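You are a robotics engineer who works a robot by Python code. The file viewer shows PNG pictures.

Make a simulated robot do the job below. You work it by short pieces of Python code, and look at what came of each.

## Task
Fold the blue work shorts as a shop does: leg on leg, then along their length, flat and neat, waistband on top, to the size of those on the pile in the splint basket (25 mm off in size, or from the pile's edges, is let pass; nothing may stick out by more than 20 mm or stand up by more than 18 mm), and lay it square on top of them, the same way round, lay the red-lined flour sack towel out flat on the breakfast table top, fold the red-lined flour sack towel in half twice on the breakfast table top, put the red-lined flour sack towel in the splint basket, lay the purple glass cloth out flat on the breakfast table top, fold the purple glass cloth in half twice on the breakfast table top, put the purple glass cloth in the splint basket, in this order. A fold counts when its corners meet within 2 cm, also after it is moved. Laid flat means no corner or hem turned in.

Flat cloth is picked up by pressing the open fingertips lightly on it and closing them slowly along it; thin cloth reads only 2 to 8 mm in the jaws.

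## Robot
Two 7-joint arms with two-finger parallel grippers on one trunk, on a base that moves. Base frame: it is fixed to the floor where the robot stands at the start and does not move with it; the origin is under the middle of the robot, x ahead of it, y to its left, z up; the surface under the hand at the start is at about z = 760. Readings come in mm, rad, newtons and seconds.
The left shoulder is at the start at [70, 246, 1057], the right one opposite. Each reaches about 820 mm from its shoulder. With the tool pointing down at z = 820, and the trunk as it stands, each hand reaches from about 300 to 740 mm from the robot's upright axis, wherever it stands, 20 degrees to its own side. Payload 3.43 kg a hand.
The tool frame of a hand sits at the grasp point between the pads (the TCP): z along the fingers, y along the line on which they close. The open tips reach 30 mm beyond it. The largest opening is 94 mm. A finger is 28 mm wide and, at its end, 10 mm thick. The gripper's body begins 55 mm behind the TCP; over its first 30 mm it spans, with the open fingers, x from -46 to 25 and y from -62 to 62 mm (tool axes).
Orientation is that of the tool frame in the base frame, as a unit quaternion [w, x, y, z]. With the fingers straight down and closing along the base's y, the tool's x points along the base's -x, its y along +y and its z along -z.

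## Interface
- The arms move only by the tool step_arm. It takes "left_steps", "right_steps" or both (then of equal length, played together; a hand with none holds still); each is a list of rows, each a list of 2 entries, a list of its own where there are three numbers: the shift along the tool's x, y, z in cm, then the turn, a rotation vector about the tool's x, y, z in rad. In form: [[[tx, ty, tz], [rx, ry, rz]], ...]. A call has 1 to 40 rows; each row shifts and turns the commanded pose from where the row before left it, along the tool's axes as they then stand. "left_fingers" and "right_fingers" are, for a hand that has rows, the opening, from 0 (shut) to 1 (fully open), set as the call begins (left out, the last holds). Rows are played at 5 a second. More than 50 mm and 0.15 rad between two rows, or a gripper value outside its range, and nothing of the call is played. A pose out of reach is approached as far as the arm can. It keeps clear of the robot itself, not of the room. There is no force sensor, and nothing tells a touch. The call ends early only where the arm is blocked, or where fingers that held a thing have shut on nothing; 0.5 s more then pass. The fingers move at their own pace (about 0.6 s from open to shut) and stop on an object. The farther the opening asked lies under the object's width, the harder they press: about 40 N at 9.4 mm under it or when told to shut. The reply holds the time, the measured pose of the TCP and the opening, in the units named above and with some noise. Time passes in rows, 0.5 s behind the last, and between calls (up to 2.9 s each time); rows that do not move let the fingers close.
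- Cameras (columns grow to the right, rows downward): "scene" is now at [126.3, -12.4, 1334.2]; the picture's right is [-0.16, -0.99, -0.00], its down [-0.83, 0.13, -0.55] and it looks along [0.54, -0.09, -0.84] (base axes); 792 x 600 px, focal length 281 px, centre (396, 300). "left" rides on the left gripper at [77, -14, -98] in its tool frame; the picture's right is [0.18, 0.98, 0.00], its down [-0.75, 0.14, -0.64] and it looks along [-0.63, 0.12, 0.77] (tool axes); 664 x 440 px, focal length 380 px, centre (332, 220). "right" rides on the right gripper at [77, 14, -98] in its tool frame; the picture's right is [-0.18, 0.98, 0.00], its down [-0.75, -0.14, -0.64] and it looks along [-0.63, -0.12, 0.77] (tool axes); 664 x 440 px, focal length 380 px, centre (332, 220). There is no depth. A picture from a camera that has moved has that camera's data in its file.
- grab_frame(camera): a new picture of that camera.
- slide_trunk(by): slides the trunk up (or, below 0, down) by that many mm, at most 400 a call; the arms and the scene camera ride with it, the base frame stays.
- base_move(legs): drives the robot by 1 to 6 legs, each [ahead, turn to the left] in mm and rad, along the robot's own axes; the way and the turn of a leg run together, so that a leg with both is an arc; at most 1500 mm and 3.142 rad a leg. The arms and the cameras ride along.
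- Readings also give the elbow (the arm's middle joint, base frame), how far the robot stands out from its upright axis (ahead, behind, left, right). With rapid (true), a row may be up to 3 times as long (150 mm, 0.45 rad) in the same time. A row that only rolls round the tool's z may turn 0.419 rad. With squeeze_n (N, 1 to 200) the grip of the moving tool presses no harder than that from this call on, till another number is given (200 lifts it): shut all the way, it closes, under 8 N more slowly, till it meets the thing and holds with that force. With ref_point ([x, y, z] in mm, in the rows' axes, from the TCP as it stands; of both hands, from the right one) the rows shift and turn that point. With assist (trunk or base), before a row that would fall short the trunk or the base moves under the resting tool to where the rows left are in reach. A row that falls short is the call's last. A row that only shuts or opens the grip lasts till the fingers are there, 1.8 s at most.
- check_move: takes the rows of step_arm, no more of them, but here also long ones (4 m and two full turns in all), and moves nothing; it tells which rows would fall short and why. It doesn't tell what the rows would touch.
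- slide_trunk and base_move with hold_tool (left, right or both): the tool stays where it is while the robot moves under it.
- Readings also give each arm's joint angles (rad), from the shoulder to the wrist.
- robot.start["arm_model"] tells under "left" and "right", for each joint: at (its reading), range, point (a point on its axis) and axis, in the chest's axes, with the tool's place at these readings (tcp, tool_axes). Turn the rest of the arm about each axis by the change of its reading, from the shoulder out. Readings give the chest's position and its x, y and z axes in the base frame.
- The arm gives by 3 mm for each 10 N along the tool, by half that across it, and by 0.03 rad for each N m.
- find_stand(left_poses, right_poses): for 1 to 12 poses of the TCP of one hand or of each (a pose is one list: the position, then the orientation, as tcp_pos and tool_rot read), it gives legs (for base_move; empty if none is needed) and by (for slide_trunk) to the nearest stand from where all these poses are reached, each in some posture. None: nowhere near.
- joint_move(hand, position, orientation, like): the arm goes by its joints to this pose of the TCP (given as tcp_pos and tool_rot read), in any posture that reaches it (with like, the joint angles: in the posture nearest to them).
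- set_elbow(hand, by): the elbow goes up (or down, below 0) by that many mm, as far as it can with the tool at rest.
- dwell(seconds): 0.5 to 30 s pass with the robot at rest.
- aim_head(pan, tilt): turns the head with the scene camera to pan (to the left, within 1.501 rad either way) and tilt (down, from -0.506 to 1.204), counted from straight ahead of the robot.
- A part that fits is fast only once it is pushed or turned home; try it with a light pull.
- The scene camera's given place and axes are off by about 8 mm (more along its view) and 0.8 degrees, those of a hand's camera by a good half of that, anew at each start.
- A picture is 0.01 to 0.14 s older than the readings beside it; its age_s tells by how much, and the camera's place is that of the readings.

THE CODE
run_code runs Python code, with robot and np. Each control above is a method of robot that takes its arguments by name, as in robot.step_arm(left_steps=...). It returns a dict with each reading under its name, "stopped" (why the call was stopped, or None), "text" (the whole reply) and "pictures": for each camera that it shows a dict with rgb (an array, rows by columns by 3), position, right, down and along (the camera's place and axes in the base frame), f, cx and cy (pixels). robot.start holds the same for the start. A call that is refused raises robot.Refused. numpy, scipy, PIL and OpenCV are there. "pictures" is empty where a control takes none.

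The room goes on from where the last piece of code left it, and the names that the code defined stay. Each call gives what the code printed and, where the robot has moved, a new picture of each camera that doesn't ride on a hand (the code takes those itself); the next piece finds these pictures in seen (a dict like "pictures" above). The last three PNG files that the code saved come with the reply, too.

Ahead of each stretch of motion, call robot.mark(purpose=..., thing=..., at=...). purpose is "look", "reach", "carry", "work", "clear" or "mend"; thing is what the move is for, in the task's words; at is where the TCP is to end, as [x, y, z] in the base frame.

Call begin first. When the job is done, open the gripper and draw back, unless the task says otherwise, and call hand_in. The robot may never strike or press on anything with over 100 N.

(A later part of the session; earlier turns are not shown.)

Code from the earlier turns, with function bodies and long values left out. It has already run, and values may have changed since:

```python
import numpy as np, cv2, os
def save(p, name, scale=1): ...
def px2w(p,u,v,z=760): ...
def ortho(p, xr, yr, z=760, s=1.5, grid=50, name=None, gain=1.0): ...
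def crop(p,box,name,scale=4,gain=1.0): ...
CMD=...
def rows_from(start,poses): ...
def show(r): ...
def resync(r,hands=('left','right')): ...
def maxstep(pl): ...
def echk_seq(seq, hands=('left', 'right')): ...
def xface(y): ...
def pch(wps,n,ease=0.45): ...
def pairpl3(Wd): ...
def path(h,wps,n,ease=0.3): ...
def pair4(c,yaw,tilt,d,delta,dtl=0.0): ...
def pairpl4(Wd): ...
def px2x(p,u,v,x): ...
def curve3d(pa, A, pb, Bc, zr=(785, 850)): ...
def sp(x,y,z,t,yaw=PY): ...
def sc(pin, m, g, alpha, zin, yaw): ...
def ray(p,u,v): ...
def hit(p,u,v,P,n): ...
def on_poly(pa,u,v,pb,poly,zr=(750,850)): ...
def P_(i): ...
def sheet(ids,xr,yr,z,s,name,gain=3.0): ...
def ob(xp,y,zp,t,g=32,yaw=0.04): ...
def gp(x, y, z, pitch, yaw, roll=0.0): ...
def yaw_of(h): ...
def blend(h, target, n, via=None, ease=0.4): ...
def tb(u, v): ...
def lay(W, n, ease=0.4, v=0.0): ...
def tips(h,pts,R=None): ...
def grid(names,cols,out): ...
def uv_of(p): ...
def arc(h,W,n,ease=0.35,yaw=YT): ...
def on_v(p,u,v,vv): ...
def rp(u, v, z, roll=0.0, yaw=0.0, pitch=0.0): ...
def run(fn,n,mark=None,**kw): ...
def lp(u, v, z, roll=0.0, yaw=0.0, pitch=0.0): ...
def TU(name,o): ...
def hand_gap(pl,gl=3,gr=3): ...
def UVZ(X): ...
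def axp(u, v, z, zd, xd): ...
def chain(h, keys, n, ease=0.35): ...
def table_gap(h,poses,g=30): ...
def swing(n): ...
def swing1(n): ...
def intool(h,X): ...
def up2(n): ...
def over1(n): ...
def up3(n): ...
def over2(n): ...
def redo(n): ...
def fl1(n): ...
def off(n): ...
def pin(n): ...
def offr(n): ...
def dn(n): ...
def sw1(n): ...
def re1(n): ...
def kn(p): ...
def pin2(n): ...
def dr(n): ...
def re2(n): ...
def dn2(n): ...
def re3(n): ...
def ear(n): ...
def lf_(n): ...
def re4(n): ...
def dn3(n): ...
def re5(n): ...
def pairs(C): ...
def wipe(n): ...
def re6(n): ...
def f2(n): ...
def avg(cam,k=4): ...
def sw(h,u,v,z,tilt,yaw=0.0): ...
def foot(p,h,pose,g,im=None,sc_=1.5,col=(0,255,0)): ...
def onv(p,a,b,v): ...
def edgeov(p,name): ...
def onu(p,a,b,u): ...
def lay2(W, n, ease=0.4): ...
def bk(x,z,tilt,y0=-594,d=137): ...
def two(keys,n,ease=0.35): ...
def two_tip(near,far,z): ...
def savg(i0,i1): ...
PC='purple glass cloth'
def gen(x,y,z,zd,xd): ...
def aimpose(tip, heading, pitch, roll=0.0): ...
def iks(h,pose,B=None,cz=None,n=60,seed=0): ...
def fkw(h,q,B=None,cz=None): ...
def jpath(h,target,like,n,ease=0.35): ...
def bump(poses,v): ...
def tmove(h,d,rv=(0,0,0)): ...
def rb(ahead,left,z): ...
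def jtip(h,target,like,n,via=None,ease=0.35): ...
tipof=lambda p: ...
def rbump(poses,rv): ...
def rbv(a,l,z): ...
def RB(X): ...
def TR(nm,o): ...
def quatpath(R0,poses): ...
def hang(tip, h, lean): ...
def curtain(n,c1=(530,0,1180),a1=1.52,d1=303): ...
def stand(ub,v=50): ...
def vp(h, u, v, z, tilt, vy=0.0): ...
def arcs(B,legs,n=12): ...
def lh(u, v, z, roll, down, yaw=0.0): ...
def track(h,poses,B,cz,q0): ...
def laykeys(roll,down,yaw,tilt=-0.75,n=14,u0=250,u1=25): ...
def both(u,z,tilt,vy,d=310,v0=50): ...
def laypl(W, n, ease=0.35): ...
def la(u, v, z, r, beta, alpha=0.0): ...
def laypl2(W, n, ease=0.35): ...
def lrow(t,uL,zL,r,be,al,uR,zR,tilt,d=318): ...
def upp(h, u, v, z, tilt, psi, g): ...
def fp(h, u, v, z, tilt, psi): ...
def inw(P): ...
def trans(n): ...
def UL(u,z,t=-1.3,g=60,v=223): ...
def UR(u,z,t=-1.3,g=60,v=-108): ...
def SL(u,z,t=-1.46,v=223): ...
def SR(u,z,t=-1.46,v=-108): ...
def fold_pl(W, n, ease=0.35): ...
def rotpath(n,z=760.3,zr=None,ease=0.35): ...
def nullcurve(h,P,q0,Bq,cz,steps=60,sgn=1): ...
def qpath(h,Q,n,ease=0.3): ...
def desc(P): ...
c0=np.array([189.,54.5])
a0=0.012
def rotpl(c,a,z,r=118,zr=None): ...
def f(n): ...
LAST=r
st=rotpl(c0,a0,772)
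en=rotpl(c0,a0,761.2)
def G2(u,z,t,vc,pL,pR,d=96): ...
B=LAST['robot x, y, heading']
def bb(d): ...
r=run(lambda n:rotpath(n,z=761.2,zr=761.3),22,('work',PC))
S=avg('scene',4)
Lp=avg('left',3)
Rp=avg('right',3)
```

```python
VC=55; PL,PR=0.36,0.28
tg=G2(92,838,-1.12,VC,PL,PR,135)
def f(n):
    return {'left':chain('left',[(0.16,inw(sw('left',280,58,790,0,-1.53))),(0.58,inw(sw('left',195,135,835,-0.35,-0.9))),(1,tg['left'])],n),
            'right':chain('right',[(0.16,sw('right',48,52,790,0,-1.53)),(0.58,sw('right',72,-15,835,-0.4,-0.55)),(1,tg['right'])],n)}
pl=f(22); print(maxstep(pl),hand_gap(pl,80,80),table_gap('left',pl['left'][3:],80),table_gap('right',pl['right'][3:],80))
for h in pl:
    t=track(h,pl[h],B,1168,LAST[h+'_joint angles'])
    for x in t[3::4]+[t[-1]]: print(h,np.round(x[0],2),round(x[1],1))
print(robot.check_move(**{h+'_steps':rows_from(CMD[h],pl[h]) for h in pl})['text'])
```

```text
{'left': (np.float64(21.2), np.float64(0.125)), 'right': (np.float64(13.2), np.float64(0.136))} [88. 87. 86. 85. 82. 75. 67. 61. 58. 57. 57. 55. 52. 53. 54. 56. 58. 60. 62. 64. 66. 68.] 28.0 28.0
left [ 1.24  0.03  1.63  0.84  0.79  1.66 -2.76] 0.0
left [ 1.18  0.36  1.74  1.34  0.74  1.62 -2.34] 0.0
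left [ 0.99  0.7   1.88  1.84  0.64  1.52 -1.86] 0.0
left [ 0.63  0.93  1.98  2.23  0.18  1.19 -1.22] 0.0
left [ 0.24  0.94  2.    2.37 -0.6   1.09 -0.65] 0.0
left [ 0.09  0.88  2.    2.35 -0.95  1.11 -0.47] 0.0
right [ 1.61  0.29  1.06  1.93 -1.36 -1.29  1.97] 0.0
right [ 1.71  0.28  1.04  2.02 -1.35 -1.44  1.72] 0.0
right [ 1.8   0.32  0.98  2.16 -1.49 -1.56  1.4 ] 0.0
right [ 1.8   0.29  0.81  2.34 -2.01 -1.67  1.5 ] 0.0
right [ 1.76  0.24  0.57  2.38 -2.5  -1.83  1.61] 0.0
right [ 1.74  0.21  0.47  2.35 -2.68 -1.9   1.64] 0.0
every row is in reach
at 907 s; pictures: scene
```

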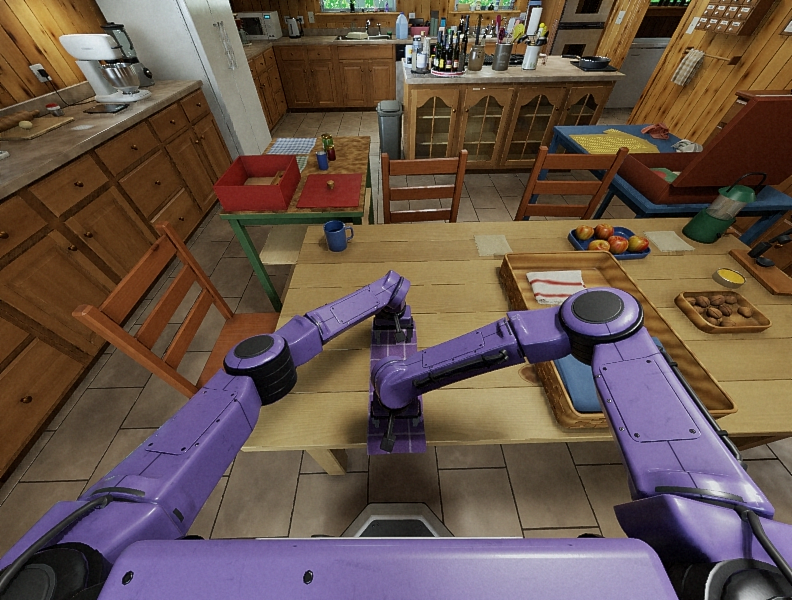

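```python
r=run(f,22,('reach',PC))
if r and not r['stopped']:
    S0=avg('scene',4); ortho(S0,(220,680),(-260,160),z=762,s=2,name='o.png',gain=1.2)
    L0=avg('left',3); R0=avg('right',3); save(L0,'l.png'); save(R0,'r.png')
    robot.mark(purpose='reach',thing=PC,at=[*map(float,np.round(CMD['right'][0]-[138,3,0]))])
    r=robot.base_move(legs=[[-138.0,0.0]]); LAST=r; resync(r); show(r); Bh=r['robot x, y, heading'][2]; B=r['robot x, y, heading']
    print(np.round(uv_of(B[:2])),[desc(CMD[h]) for h in CMD])
```

```text
22 rows {'left': (21.2, 0.125), 'right': (13.2, 0.136)}
t 911.9 stopped None base [-35.7, -47.3, 0.025] chest z 1168
 left [335.4  35.9 850.1] err [ 0.5 -0.  -0.3] rot err 0.007 w 79.6 j [ 0.    0.86  2.09  2.35 -0.93  1.06 -0.5 ] elbow [37.0, 401.0, 960.0]
 right [ 341.5 -117.9  850.1] err [ 0.3 -0.2 -0.6] rot err 0.004 w 80.2 j [ 1.74  0.2   0.47  2.34 -2.67 -1.89  1.64] elbow [326.0, -331.0, 1192.0]
t 913.8 stopped None base [-177.1, -53.8, 0.02] chest z 1168
 left [197.2  30.8 849.8] err [0. 0. 0.] rot err 0.000 w 79.6 j [ 0.    0.86  2.09  2.35 -0.92  1.06 -0.5 ] elbow [-100.0, 398.0, 960.0]
 right [ 202.4 -123.1  849.7] err [0. 0. 0.] rot err 0.000 w 80.2 j [ 1.74  0.2   0.47  2.34 -2.67 -1.89  1.64] elbow [185.0, -336.0, 1192.0]
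[-449.   67.] [([-46.0, 123.0, 837.0], [0.84, -0.36, -0.41]), ([-47.0, -12.0, 837.0], [0.86, 0.27, -0.43])]
at 914 s; pictures: scene, o.png, l.png, r.png
```

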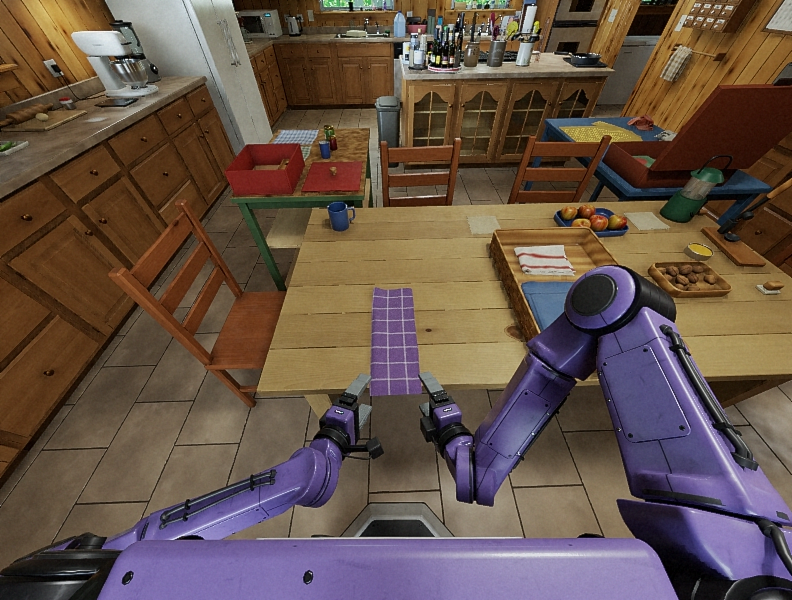

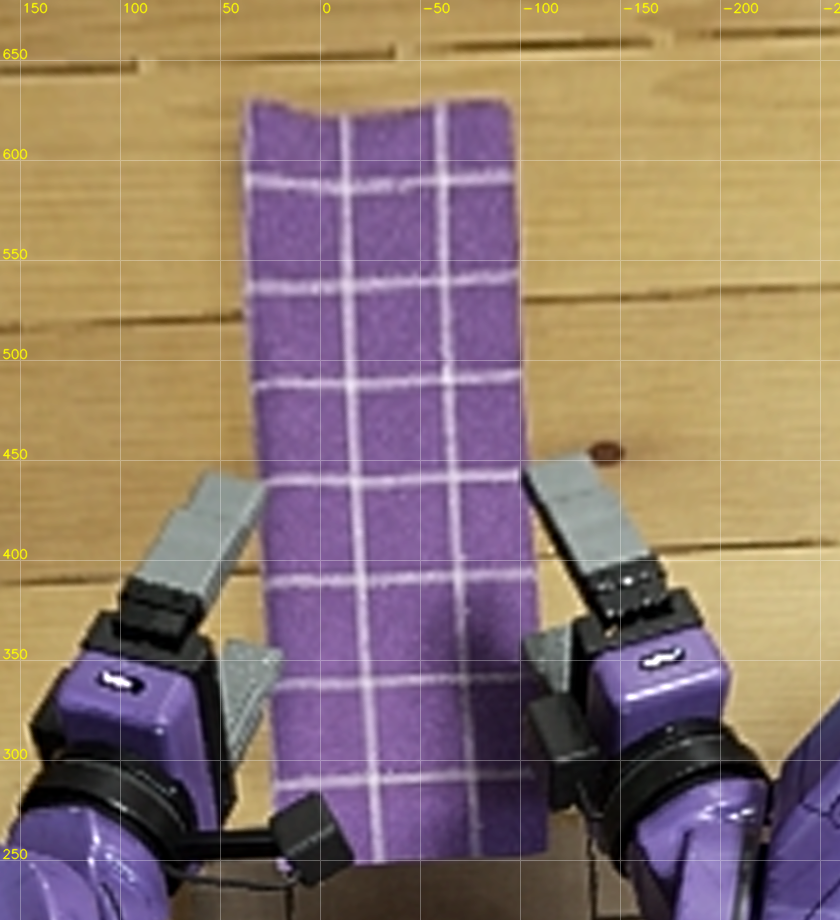

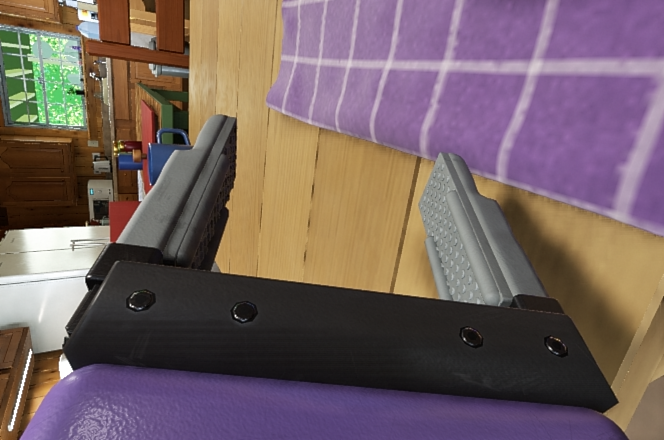

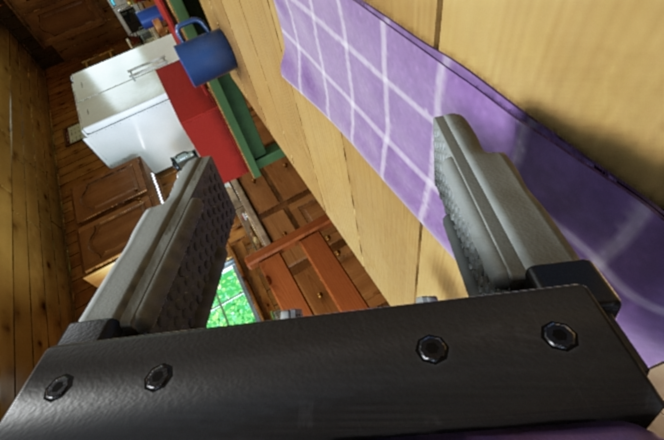

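```python
S=avg('scene',4)
for nm,q,z in (('nearL',(370.6,396),760),('nearR',(420,395),756)): print(nm,np.round(uv_of(px2w(S,*q,z)),1))
crop(S,(350,275,440,410),'c.png',7,1.3)
k1=G2(-46,790,-1.36,VC,PL,PR,118); k2=G2(-36,760,-1.46,VC,PL,PR,104); k3=G2(-22,758,-1.46,VC,PL,PR,101)
def f(n): return two([(0.42,(k1['left'],k1['right'])),(0.78,(k2['left'],k2['right'])),(1,(k3['left'],k3['right']))],n)
pl=f(12); print(hand_gap(pl,56,56),table_gap('left',pl['left'],56),table_gap('right',pl['right'],56))
r=run(f,12,('reach',PC),lf=56/94,rf=56/94)
S=avg('scene',4); Lp=avg('left',3); save(Lp,'l.png'); Rp=avg('right',3); save(Rp,'r.png')
```

```text
nearL [-24.9 120.5]
nearR [-24.4  -8.2]
[66. 63. 60. 56. 53. 49. 45. 42. 39. 38. 37. 37.] 20.0 21.1
12 rows {'left': (11.6, 0.055), 'right': (11.6, 0.056)}
t 916.8 stopped None base [-177.1, -53.8, 0.02] chest z 1168
 left [218.5  13.7 761.9] err [-0.6  0.1  0.6] rot err 0.002 w 55.8 j [-0.02  0.62  2.02  1.82 -1.74  0.93  0.1 ] elbow [-107.0, 343.0, 917.0]
 right [ 222.9 -106.6  761.9] err [-0.9 -0.6  0.6] rot err 0.005 w 56.4 j [ 1.36 -0.09  0.3   1.82 -2.53 -2.31  2.01] elbow [172.0, -257.0, 1081.0]
at 917 s; pictures: scene, c.png, l.png, r.png
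```

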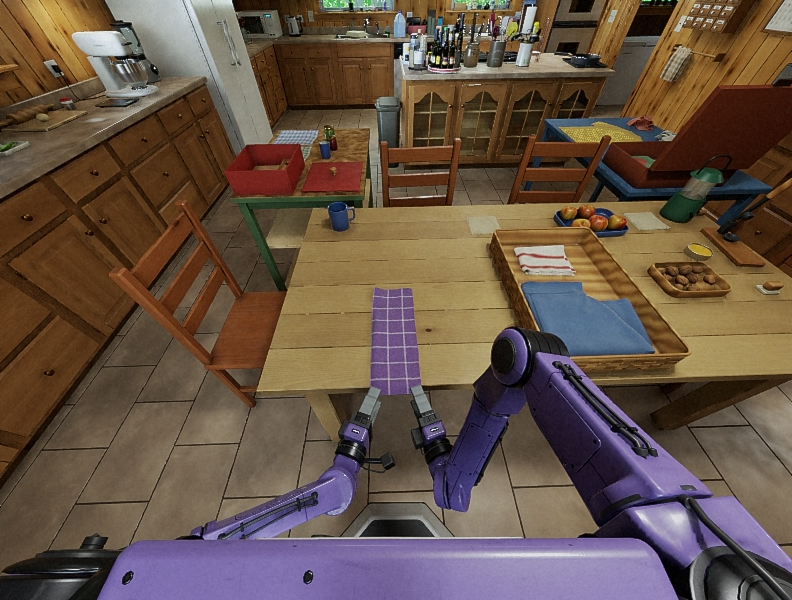

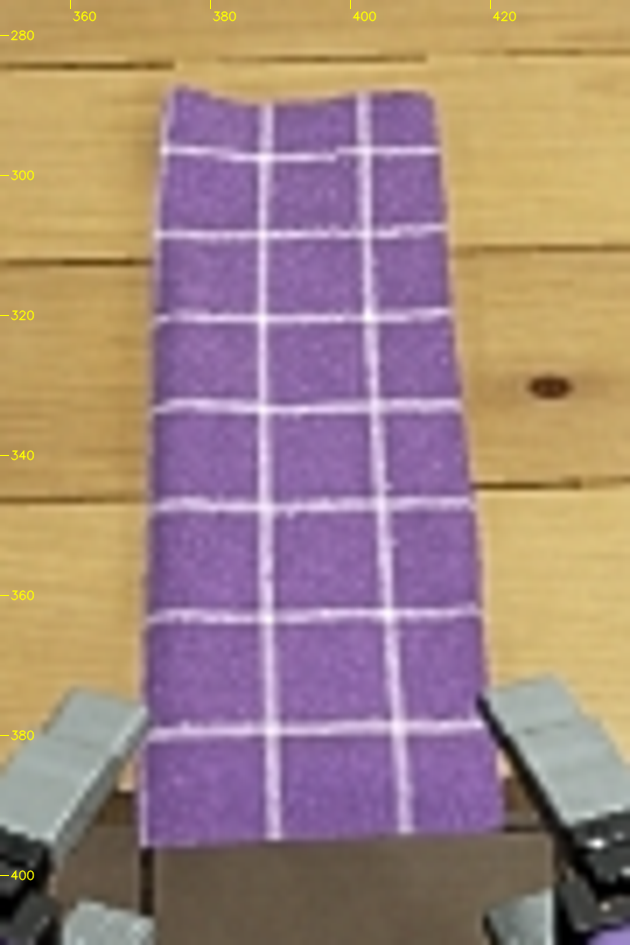

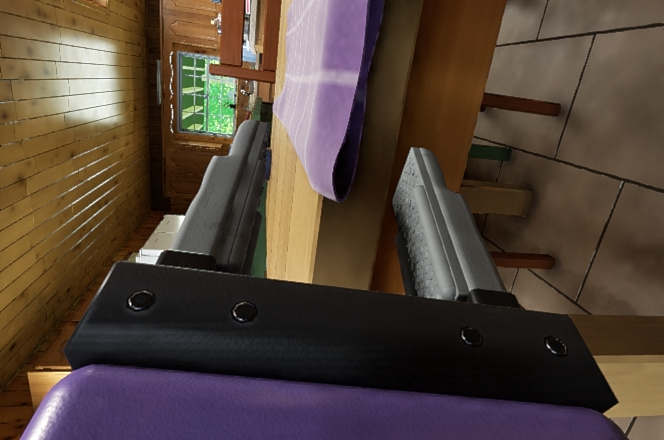

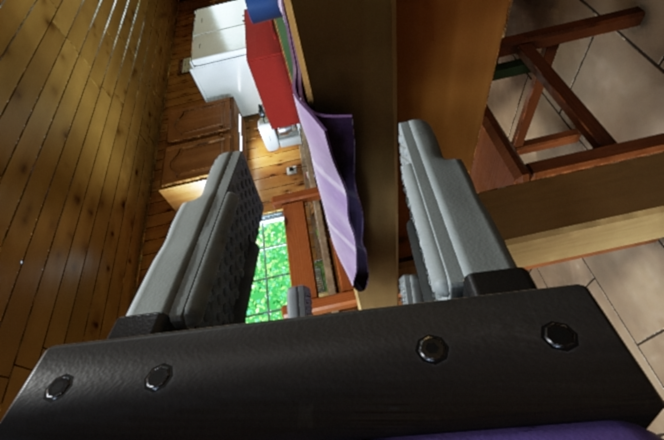

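```python
crop(Rp,(280,70,380,170),'r.png',8,1.8); crop(Lp,(290,120,390,220),'l.png',8,1.5)
X=TU('L',[(S,370.3,395.8),(Lp,341,202)]); X=TU('Rbot',[(S,421.7,393.8),(Rp,353,115)]); X=TU('Rtop',[(S,421.7,393.5),(Rp,325,118)])
```

```text
L [-22.5 121.2 754.9] [0.6 0.6]
Rbot [-16.6 -14.4 744.4] [0.4 0.4]
Rtop [-18.2 -15.  753.6] [2.3 2.3]
at 917 s; pictures: r.png, l.png
```

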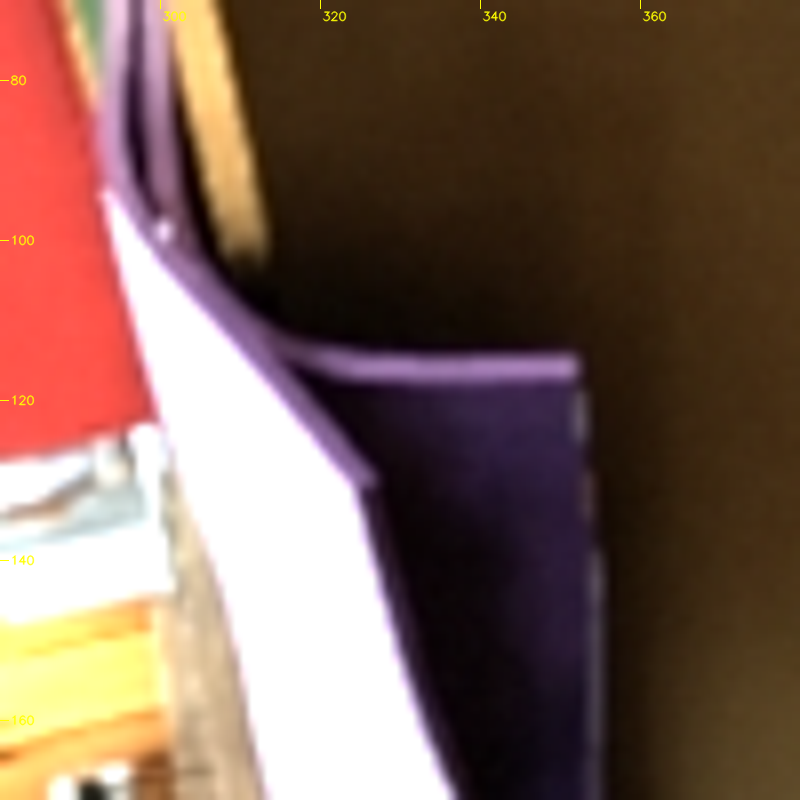

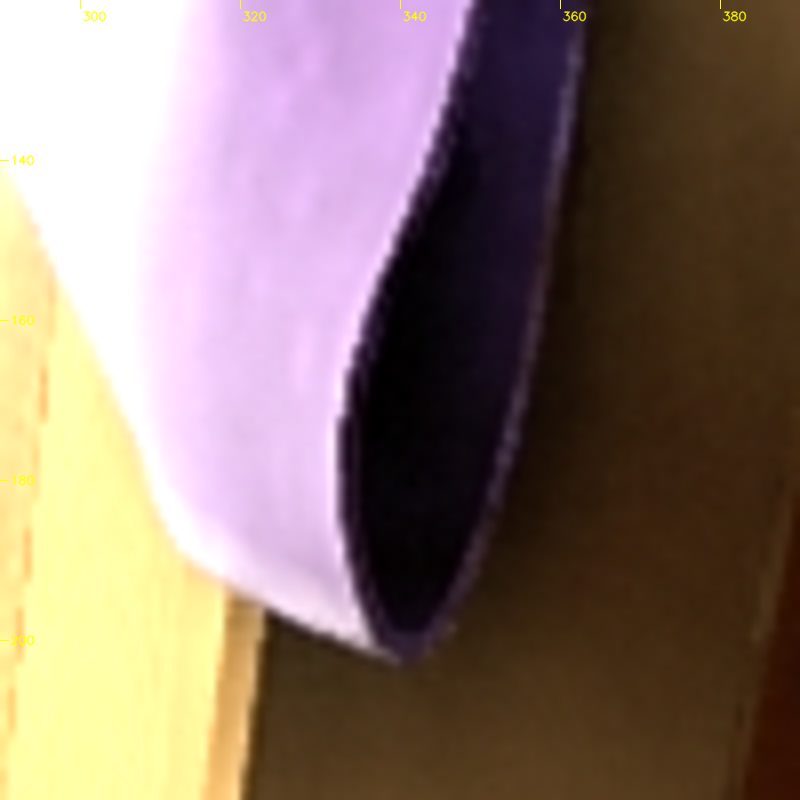

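```python
for q in [(326,130),(352,115.5),(318,114),(300,95),(294,90)]: print(q,onv(Rp,*q,-14.5))
def GL(u,z,t=-1.46,v=106): return inw(fp('left',u,v,z,t,PL))
def GR(u,z,t=-1.46,v=3): return fp('right',u,v,z,t,PR)
r=run(lambda n:{'left':blend('left',GL(-5.5,761),n),'right':blend('right',GR(-3.8,761),n)},4,('reach',PC))
Lp=avg('left',3); Rp=avg('right',3); crop(Rp,(220,70,440,230),'r.png',4,1.8); crop(Lp,(230,90,450,260),'l.png',4,1.5)
```

```text
(326, 130) [-20.5 -14.5 754.8]
(352, 115.5) [-16.2 -14.5 745. ]
(318, 114) [-11.4 -14.5 756.4]
(300, 95) [  1.4 -14.5 761.5]
(294, 90) [  5.2 -14.5 763.4]
4 rows {'left': (4.9, 0.0), 'right': (5.4, 0.0)}
t 918.4 stopped None base [-177.1, -53.8, 0.02] chest z 1168
 left [234.8  15.2 765.2] err [-0.8  0.3  0.9] rot err 0.002 w 55.8 j [ 0.    0.61  2.04  1.81 -1.7   0.89  0.1 ] elbow [-101.0, 341.0, 916.0]
 right [ 241.1 -106.7  764.4] err [-1.   0.   0.1] rot err 0.005 w 56.4 j [ 1.4  -0.11  0.28  1.8  -2.54 -2.24  2.  ] elbow [174.0, -251.0, 1091.0]
at 918 s; pictures: scene, r.png, l.png
```

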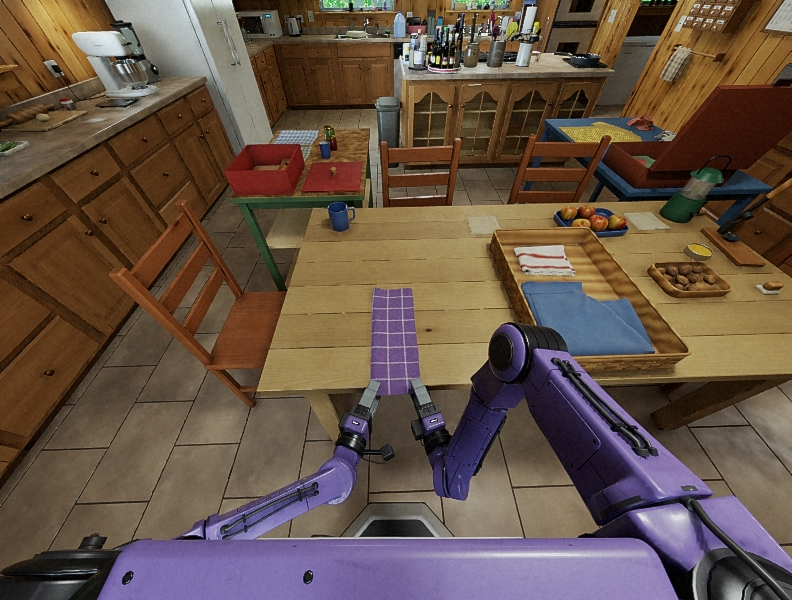

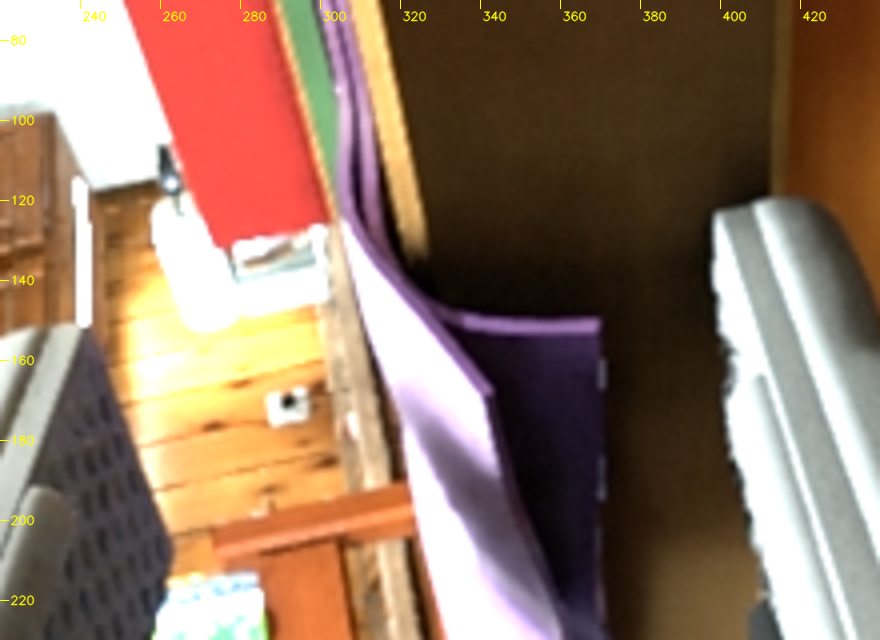

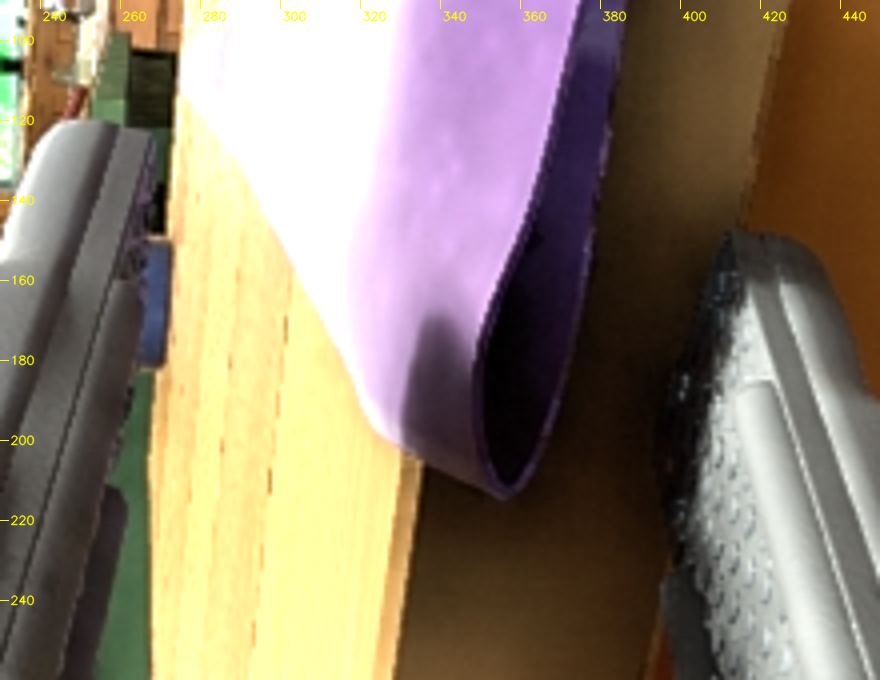

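```python
ss=[0,0.05,0.2,0.45,0.7,0.9,1,1,1]
r=run(lambda n:{'left':[GL(-5.5-1.8*s,761.3) for s in ss],'right':[GR(-3.8-4.5*s,761.5,v=3-s) for s in ss]},9,('reach',PC),lf=0,rf=0,squeeze_n=30)
Lp=avg('left',3); Rp=avg('right',3); crop(Rp,(220,70,440,230),'r.png',4,1.8); crop(Lp,(230,60,450,230),'l.png',4,1.5)
```

```text
9 rows {'left': (0.5, 0.0), 'right': (1.2, 0.0)}
t 921.9 stopped None base [-177.1, -53.8, 0.02] chest z 1168
 left [232.9  14.8 765.4] err [-0.9  0.   0.8] rot err 0.002 w 2.7 j [ 0.    0.62  2.04  1.81 -1.7   0.9   0.1 ] elbow [-101.0, 341.0, 917.0]
 right [ 237.1 -107.4  765.2] err [-0.5  0.5  0.4] rot err 0.005 w 2.7 j [ 1.4  -0.11  0.28  1.81 -2.54 -2.26  2.  ] elbow [175.0, -253.0, 1090.0]
at 922 s; pictures: scene, r.png, l.png
```

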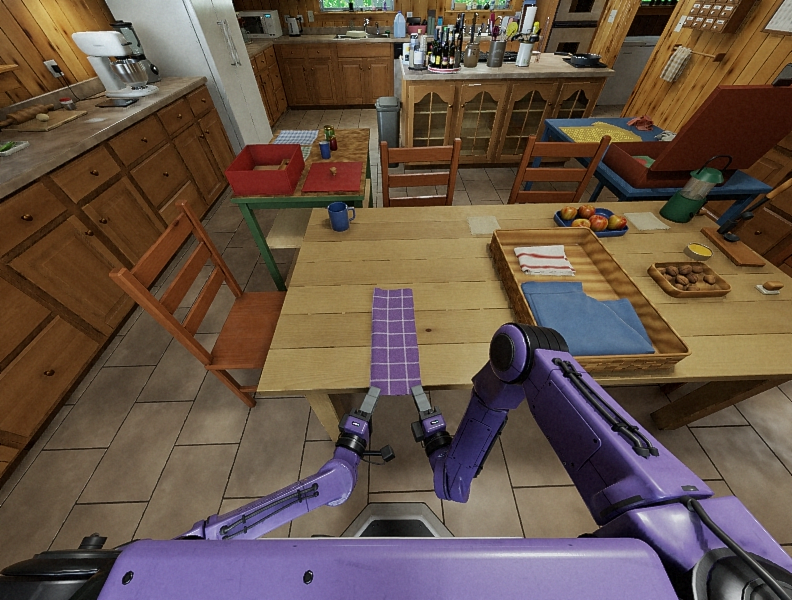

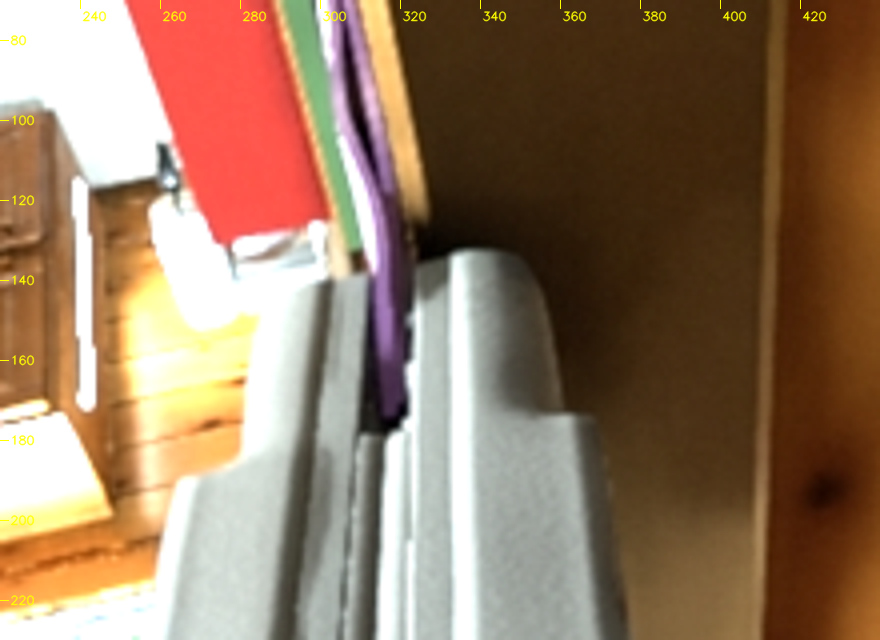

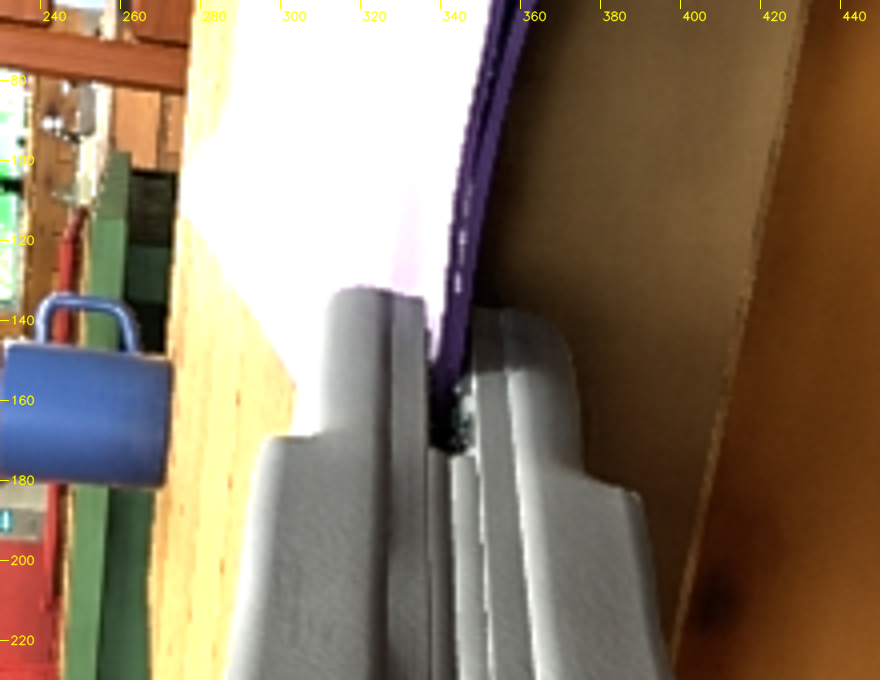

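```python
def fold2(W,n,ease=0.35):
    W=pch(W,n,ease); return {'left':[GL(w[0],w[2],w[3],w[4]) for w in W],'right':[GR(w[1],w[2],w[3],w[5]) for w in W]}
WA=[(0,-7.3,-8.3,761.4,-1.46,106,2),(0.08,-5.5,-6,775,-1.37,106.3,1.7),(0.2,6,6,797,-1.18,106.6,1.4),(0.42,42,42,836,-0.85,107,1),(0.72,108,108,887,-0.5,107,1),(1,178,178,912,-0.15,107,1)]
pl=fold2(WA,22); B=LAST['robot x, y, heading']
for h in pl:
    t=track(h,pl[h],B,1168,LAST[h+'_joint angles'])
    for x in t[1::2]: print(h,np.round(x[0],2),round(x[1],1))
print(robot.check_move(**{h+'_steps':rows_from(CMD[h],pl[h]) for h in pl})['text'])
WB=[(0,178,178,912,-0.15,107,1),(0.35,238,238,860,0.1,107,1),(0.7,296,296,808,0.35,107,1),(1,332,332,782,0.52,107,1)]
p2=fold2(WB,8); B2=bb(240)
seq=[({h:pl[h][i] for h in pl},B,1168) for i in range(1,22,2)]+[({h:pl[h][-1] for h in pl},bb(d),1168) for d in (80,160,240)]+[({h:p2[h][i] for h in pl},B2,1168) for i in range(8)]
print(echk_seq(seq))
```

```text
left [-0.01  0.65  2.07  1.9  -1.51  0.85 -0.03] 0.0
left [ 0.02  0.68  2.1   2.01 -1.18  0.86 -0.25] 0.0
left [ 0.12  0.72  2.1   2.11 -0.82  0.95 -0.49] 0.0
left [ 0.27  0.74  2.1   2.16 -0.48  1.08 -0.68] 0.0
left [ 0.43  0.72  2.12  2.15 -0.18  1.22 -0.82] 0.0
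left [ 0.57  0.69  2.16  2.08  0.06  1.34 -0.94] 0.0
left [ 0.7   0.64  2.18  1.97  0.25  1.45 -1.05] 0.0
left [ 0.82  0.57  2.2   1.82  0.39  1.54 -1.16] 0.0
left [ 0.92  0.5   2.2   1.64  0.5   1.63 -1.26] 0.0
left [ 1.01  0.43  2.19  1.45  0.58  1.7  -1.36] 0.0
left [ 1.1   0.36  2.18  1.26  0.64  1.76 -1.45] 0.0
right [ 1.49 -0.12  0.29  1.9  -2.53 -2.17  1.99] 0.0
right [ 1.64 -0.15  0.3   2.01 -2.54 -1.97  1.95] 0.0
right [ 1.84 -0.18  0.31  2.11 -2.59 -1.67  1.91] 0.0
right [ 2.04 -0.19  0.33  2.15 -2.69 -1.3   1.85] 0.0
right [ 2.2  -0.16  0.34  2.14 -2.81 -0.92  1.79] 0.0
right [ 2.28 -0.06  0.37  2.07 -2.84 -0.57  1.59] 0.0
right [ 2.33 -0.05  0.35  1.95 -2.84 -0.24  1.45] 0.0
right [ 2.34 -0.09  0.31  1.79 -2.84  0.09  1.36] 0.0
right [ 2.31 -0.16  0.23  1.6  -2.84  0.39  1.28] 0.0
right [ 2.25 -0.24  0.14  1.41 -2.84  0.67  1.22] 0.0
right [ 2.16 -0.3   0.02  1.2  -2.84  0.92  1.17] 0.0
every row is in reach
every row is in reach
at 922 s; pictures: scene
```

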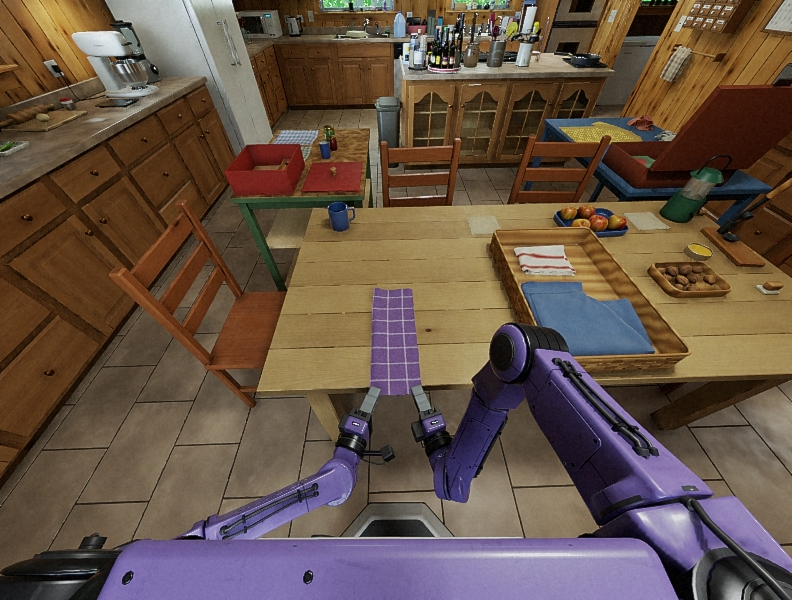

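```python
t=track('right',pl['right'],B,1168,LAST['right_joint angles'])
for i in (8,10,12):
    print(i,desc(pl['right'][i]),np.round(t[i][0],2))
    for q,el,ep in nullcurve('right',pl['right'][i],t[i][0],B,1168,steps=25)[::6]: print('   ',np.round(q,2),np.round(el),round(ep,1))
```

```text
8 ([37.0, 1.0, 831.0], [0.74, 0.27, -0.61]) [ 2.13 -0.18  0.34  2.15 -2.75 -1.1   1.82]
    [ 2.11 -0.12  0.36  2.15 -2.75 -1.11  1.75] [ 331. -203. 1290.] 0.0
    [ 1.94  0.24  0.53  2.15 -2.73 -1.15  1.34] [ 345. -301. 1246.] 0.0
    [ 1.69  0.54  0.78  2.15 -2.74 -1.19  0.96] [ 329. -378. 1178.] 0.0
    [ 1.36  0.73  1.1   2.15 -2.76 -1.21  0.63] [ 295. -421. 1107.] 0.0
    [ 0.99  0.81  1.48  2.15 -2.78 -1.22  0.35] [ 253. -436. 1045.] 0.0
10 ([58.0, 1.0, 851.0], [0.65, 0.27, -0.71]) [ 2.24 -0.11  0.35  2.11 -2.84 -0.74  1.7 ]
    [ 2.23 -0.06  0.37  2.11 -2.81 -0.75  1.63] [ 315. -218. 1322.] 0.0
    [ 2.08  0.24  0.53  2.11 -2.64 -0.82  1.19] [ 331. -300. 1285.] 0.0
    [ 1.86  0.51  0.76  2.11 -2.52 -0.94  0.8 ] [ 327. -370. 1222.] 0.0
    [ 1.55  0.71  1.08  2.11 -2.46 -1.07  0.49] [ 306. -415. 1149.] 0.0
    [ 1.18  0.79  1.46  2.11 -2.44 -1.18  0.25] [ 276. -432. 1079.] 0.0
12 ([82.0, 1.0, 870.0], [0.56, 0.27, -0.78]) [ 2.31 -0.04  0.37  2.01 -2.84 -0.4   1.51]
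    [ 2.29 -0.01  0.38  2.01 -2.79 -0.41  1.44] [ 305. -232. 1339.] 0.0
    [ 2.2   0.18  0.5   2.01 -2.48 -0.5   0.99] [ 317. -285. 1317.] 0.0
    [ 2.03  0.42  0.7   2.01 -2.26 -0.67  0.61] [ 323. -348. 1269.] 0.0
    [ 1.75  0.64  1.    2.01 -2.15 -0.9   0.34] [ 316. -398. 1197.] 0.0
    [ 1.4   0.75  1.38  2.01 -2.12 -1.11  0.15] [ 298. -422. 1123.] 0.0
at 922 s; pictures: none, as the robot has not moved
```

```python
WA1=[(0,-7.3,-8.3,761.4,-1.46,106,2),(0.16,-5.5,-6,775,-1.37,106.3,1.7),(0.4,5,5,797,-1.18,106.6,1.4),(1,56,56,853,-0.72,107,1)]
print(table_gap('left',fold2(WA1,11)['left'],3),table_gap('right',fold2(WA1,11)['right'],3))
r=run(lambda n:fold2(WA1,n),11,('work',PC))
if r and not r['stopped']:
    r=robot.set_elbow(hand='right',by=-180); LAST=r; show(r)
    Rp=avg('right',2); save(Rp,'r.png'); Lp=avg('left',2); save(Lp,'l.png')
```

```text
3.3 5.2
11 rows {'left': (15.1, 0.085), 'right': (15.2, 0.085)}
t 924.7 stopped None base [-177.1, -53.8, 0.02] chest z 1168
 left [305.6  18.4 874.9] err [-0.9 -0.7  0.6] rot err 0.001 w 2.7 j [ 0.52  0.71  2.14  2.13 -0.02  1.31 -0.9 ] elbow [16.0, 367.0, 971.0]
 right [ 311.  -105.   874.5] err [-0.6  0.5 -0.3] rot err 0.007 w 2.7 j [ 2.25 -0.06  0.37  2.11 -2.84 -0.68  1.63] elbow [139.0, -266.0, 1328.0]
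t 926.7 stopped None base [-177.1, -53.8, 0.02] chest z 1167
 left [305.9  18.2 874.8] err [-0.6 -0.9  0.5] rot err 0.001 w 2.7 j [ 0.52  0.71  2.14  2.13 -0.02  1.32 -0.9 ] elbow [17.0, 367.0, 970.0]
 right [ 311.1 -105.4  874.4] err [-0.5  0.1 -0.4] rot err 0.006 w 2.7 j [ 1.55  0.72  1.1   2.12 -2.4  -1.05  0.44] elbow [135.0, -465.0, 1149.0]
at 927 s; pictures: scene, r.png, l.png
```

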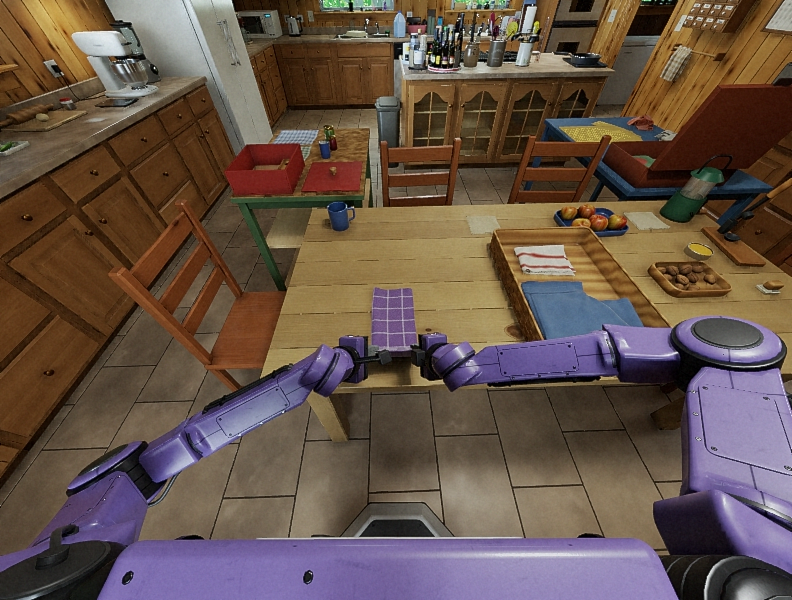

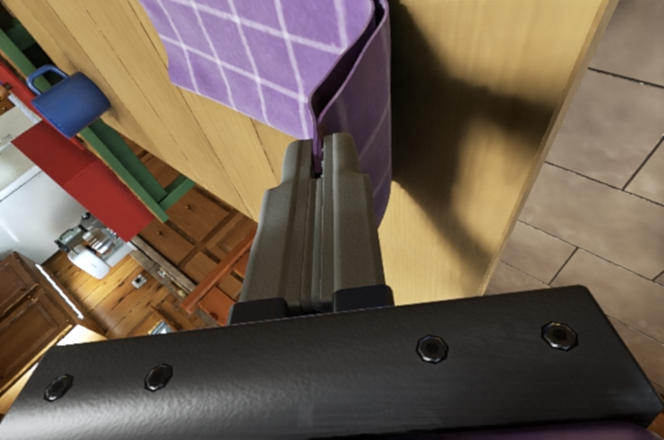

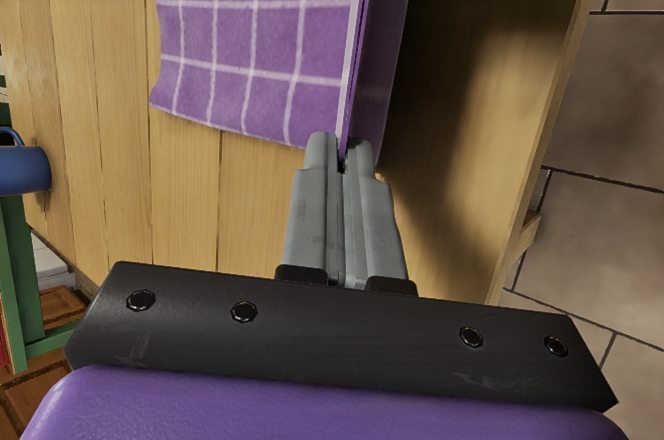

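```python
WA2=[(0,56,56,853,-0.72,107,1),(0.5,112,112,892,-0.33,107,1),(1,176,176,910,-0.02,107,1)]
pl=fold2(WA2,12); WB=[(0,176,176,910,-0.02,107,1),(0.35,236,236,860,0.18,107,1),(0.7,296,296,808,0.4,107,1),(1,332,332,782,0.55,107,1)]; p2=fold2(WB,8)
seq=[({h:pl[h][i] for h in pl},B,1168) for i in range(1,12,2)]+[({h:pl[h][-1] for h in pl},bb(d),1168) for d in (80,160,245)]+[({h:p2[h][i] for h in pl},bb(245),1168) for i in range(8)]
txt=echk_seq(seq); print(txt)
if 'every row' in txt:
    r=run(lambda n:fold2(WA2,n),12,('work',PC))
    S=avg('scene',3); crop(S,(340,260,450,370),'c.png',7,1.3); Rp=avg('right',2); save(Rp,'r.png'); Lp=avg('left',2); save(Lp,'l.png')
```

```text
right hand would fall short: row 17 (row 17: the arm is stretched; short by 3.0 mm and 0.0 rad; the last pose is in reach with the trunk moved by -50.0 mm; with assist the robot looks for a place from which the rows are in reach)
at 927 s; pictures: scene
```

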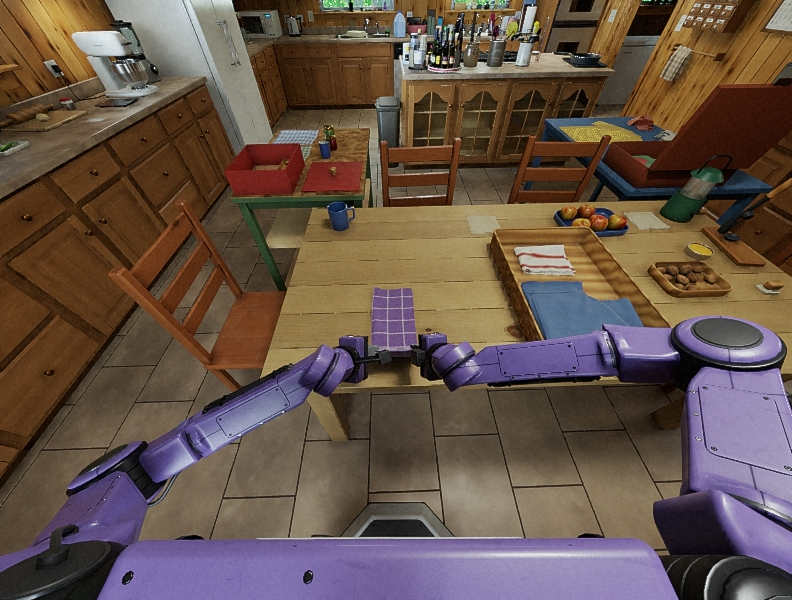

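```python
r=run(lambda n:fold2(WA2,n),12,('work',PC))
S=avg('scene',3); crop(S,(340,260,450,370),'c.png',7,1.3); Rp=avg('right',2); save(Rp,'r.png'); Lp=avg('left',2); save(Lp,'l.png')
```

```text
12 rows {'left': (15.0, 0.072), 'right': (15.0, 0.072)}
t 929.7 stopped None base [-177.1, -53.8, 0.02] chest z 1169
 left [443.7  24.2 939. ] err [-0.7 -1.2  0.9] rot err 0.002 w 2.7 j [ 1.15  0.3   2.17  1.11  0.68  1.86 -1.53] elbow [153.0, 261.0, 1067.0]
 right [449.1 -98.9 938.7] err [-0.8  0.3 -0.1] rot err 0.007 w 2.7 j [ 1.64  0.3   1.29  1.04 -0.75 -1.41 -0.59] elbow [184.0, -350.0, 1179.0]
at 930 s; pictures: scene, c.png, r.png, l.png
```

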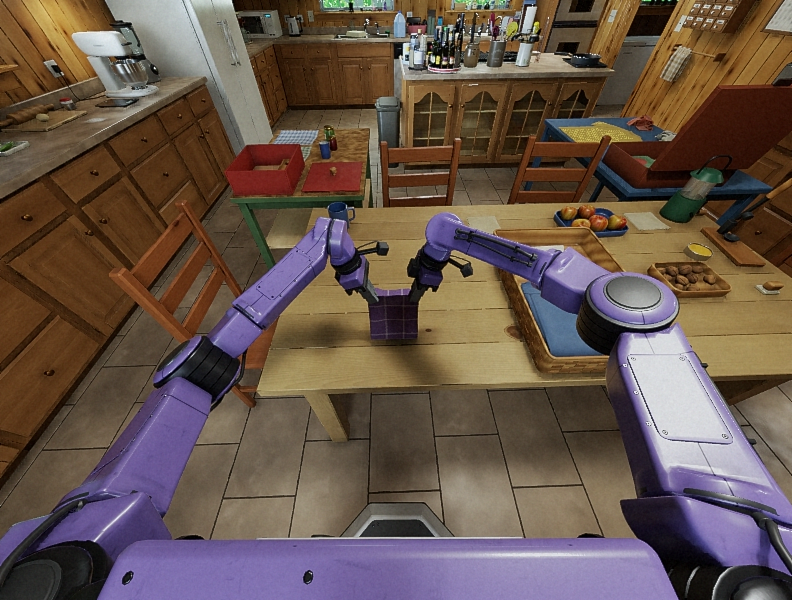

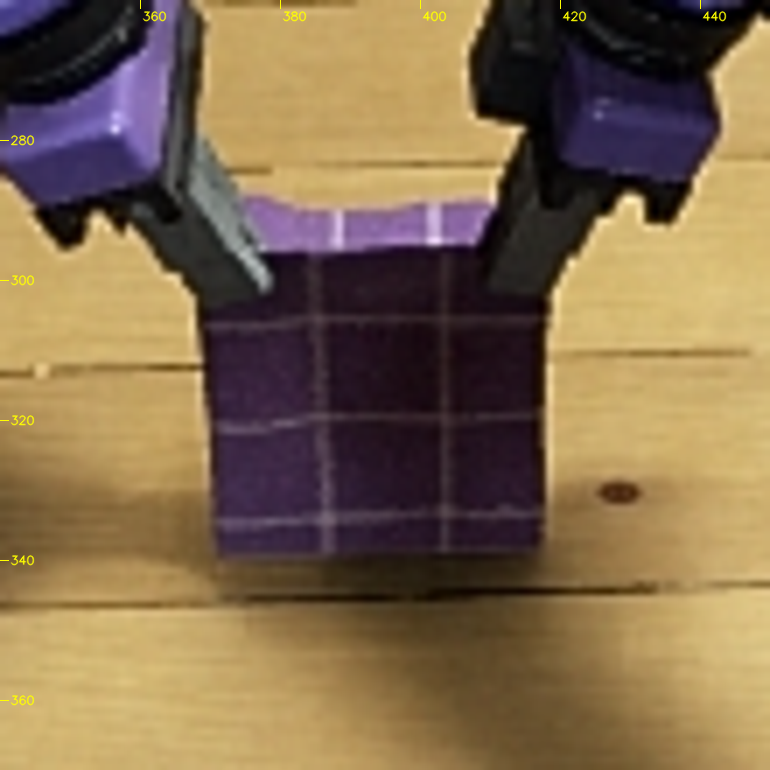

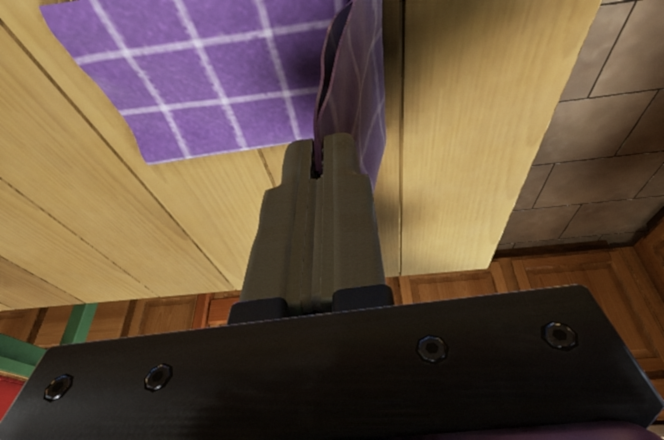

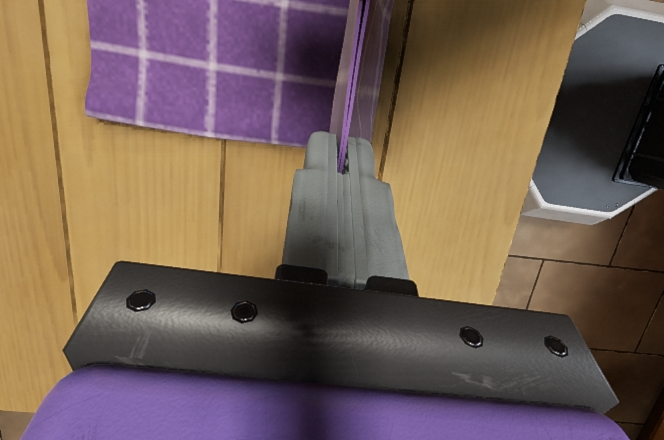

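```python
X=TU('farL',[(Lp,85.5,111),(Rp,145,163)]); print(np.round(uv_of(px2w(Rp,41,5,765)),1),np.round(uv_of(px2w(Rp,76,60,763)),1),np.round(uv_of(px2w(Lp,91,47,763)),1))
print([np.round(uv_of(px2w(Lp,*q,763)),1) for q in [(140,125),(210,137),(280,145)]])
robot.mark(purpose='work',thing=PC,at=[*map(float,np.round(CMD['right'][0]))])
keep=dict(CMD)
r=robot.base_move(legs=[[255.0,0.0]],hold_tool='both'); LAST=r; show(r); resync(r); B=r['robot x, y, heading']; Bh=B[2]
print(np.round(uv_of(B[:2])),[desc(CMD[h]) for h in CMD])
S=avg('scene',3); Rp=avg('right',3); save(Rp,'r.png'); Lp=avg('left',3); save(Lp,'l.png')
```

```text
farL [350.2 115.2 776. ] [0.7 0.7]
[346.1 -13.7] [352.2  23.9] [349.6  72. ]
[array([317.4, 122.3]), array([264.9, 124.5]), array([211. , 123.8])]
t 936.0 stopped None base [79.3, -49.8, 0.018] chest z 1168
 left [446.2  24.9 939. ] err [ 1.8 -0.5  0.9] rot err 0.002 w 2.7 j [ 0.72  0.74  2.23  2.27  0.56  1.95 -0.96] elbow [308.0, 380.0, 1007.0]
 right [451.8 -98.5 938.4] err [ 1.9  0.7 -0.4] rot err 0.007 w 2.7 j [ 1.89  0.74  1.11  2.23 -1.18 -1.12  0.08] elbow [383.0, -463.0, 1228.0]
[-192.   59.] [([178.0, 106.0, 911.0], [0.01, -0.35, -0.94]), ([178.0, 2.0, 910.0], [0.01, 0.28, -0.96])]
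at 936 s; pictures: scene, r.png, l.png
```

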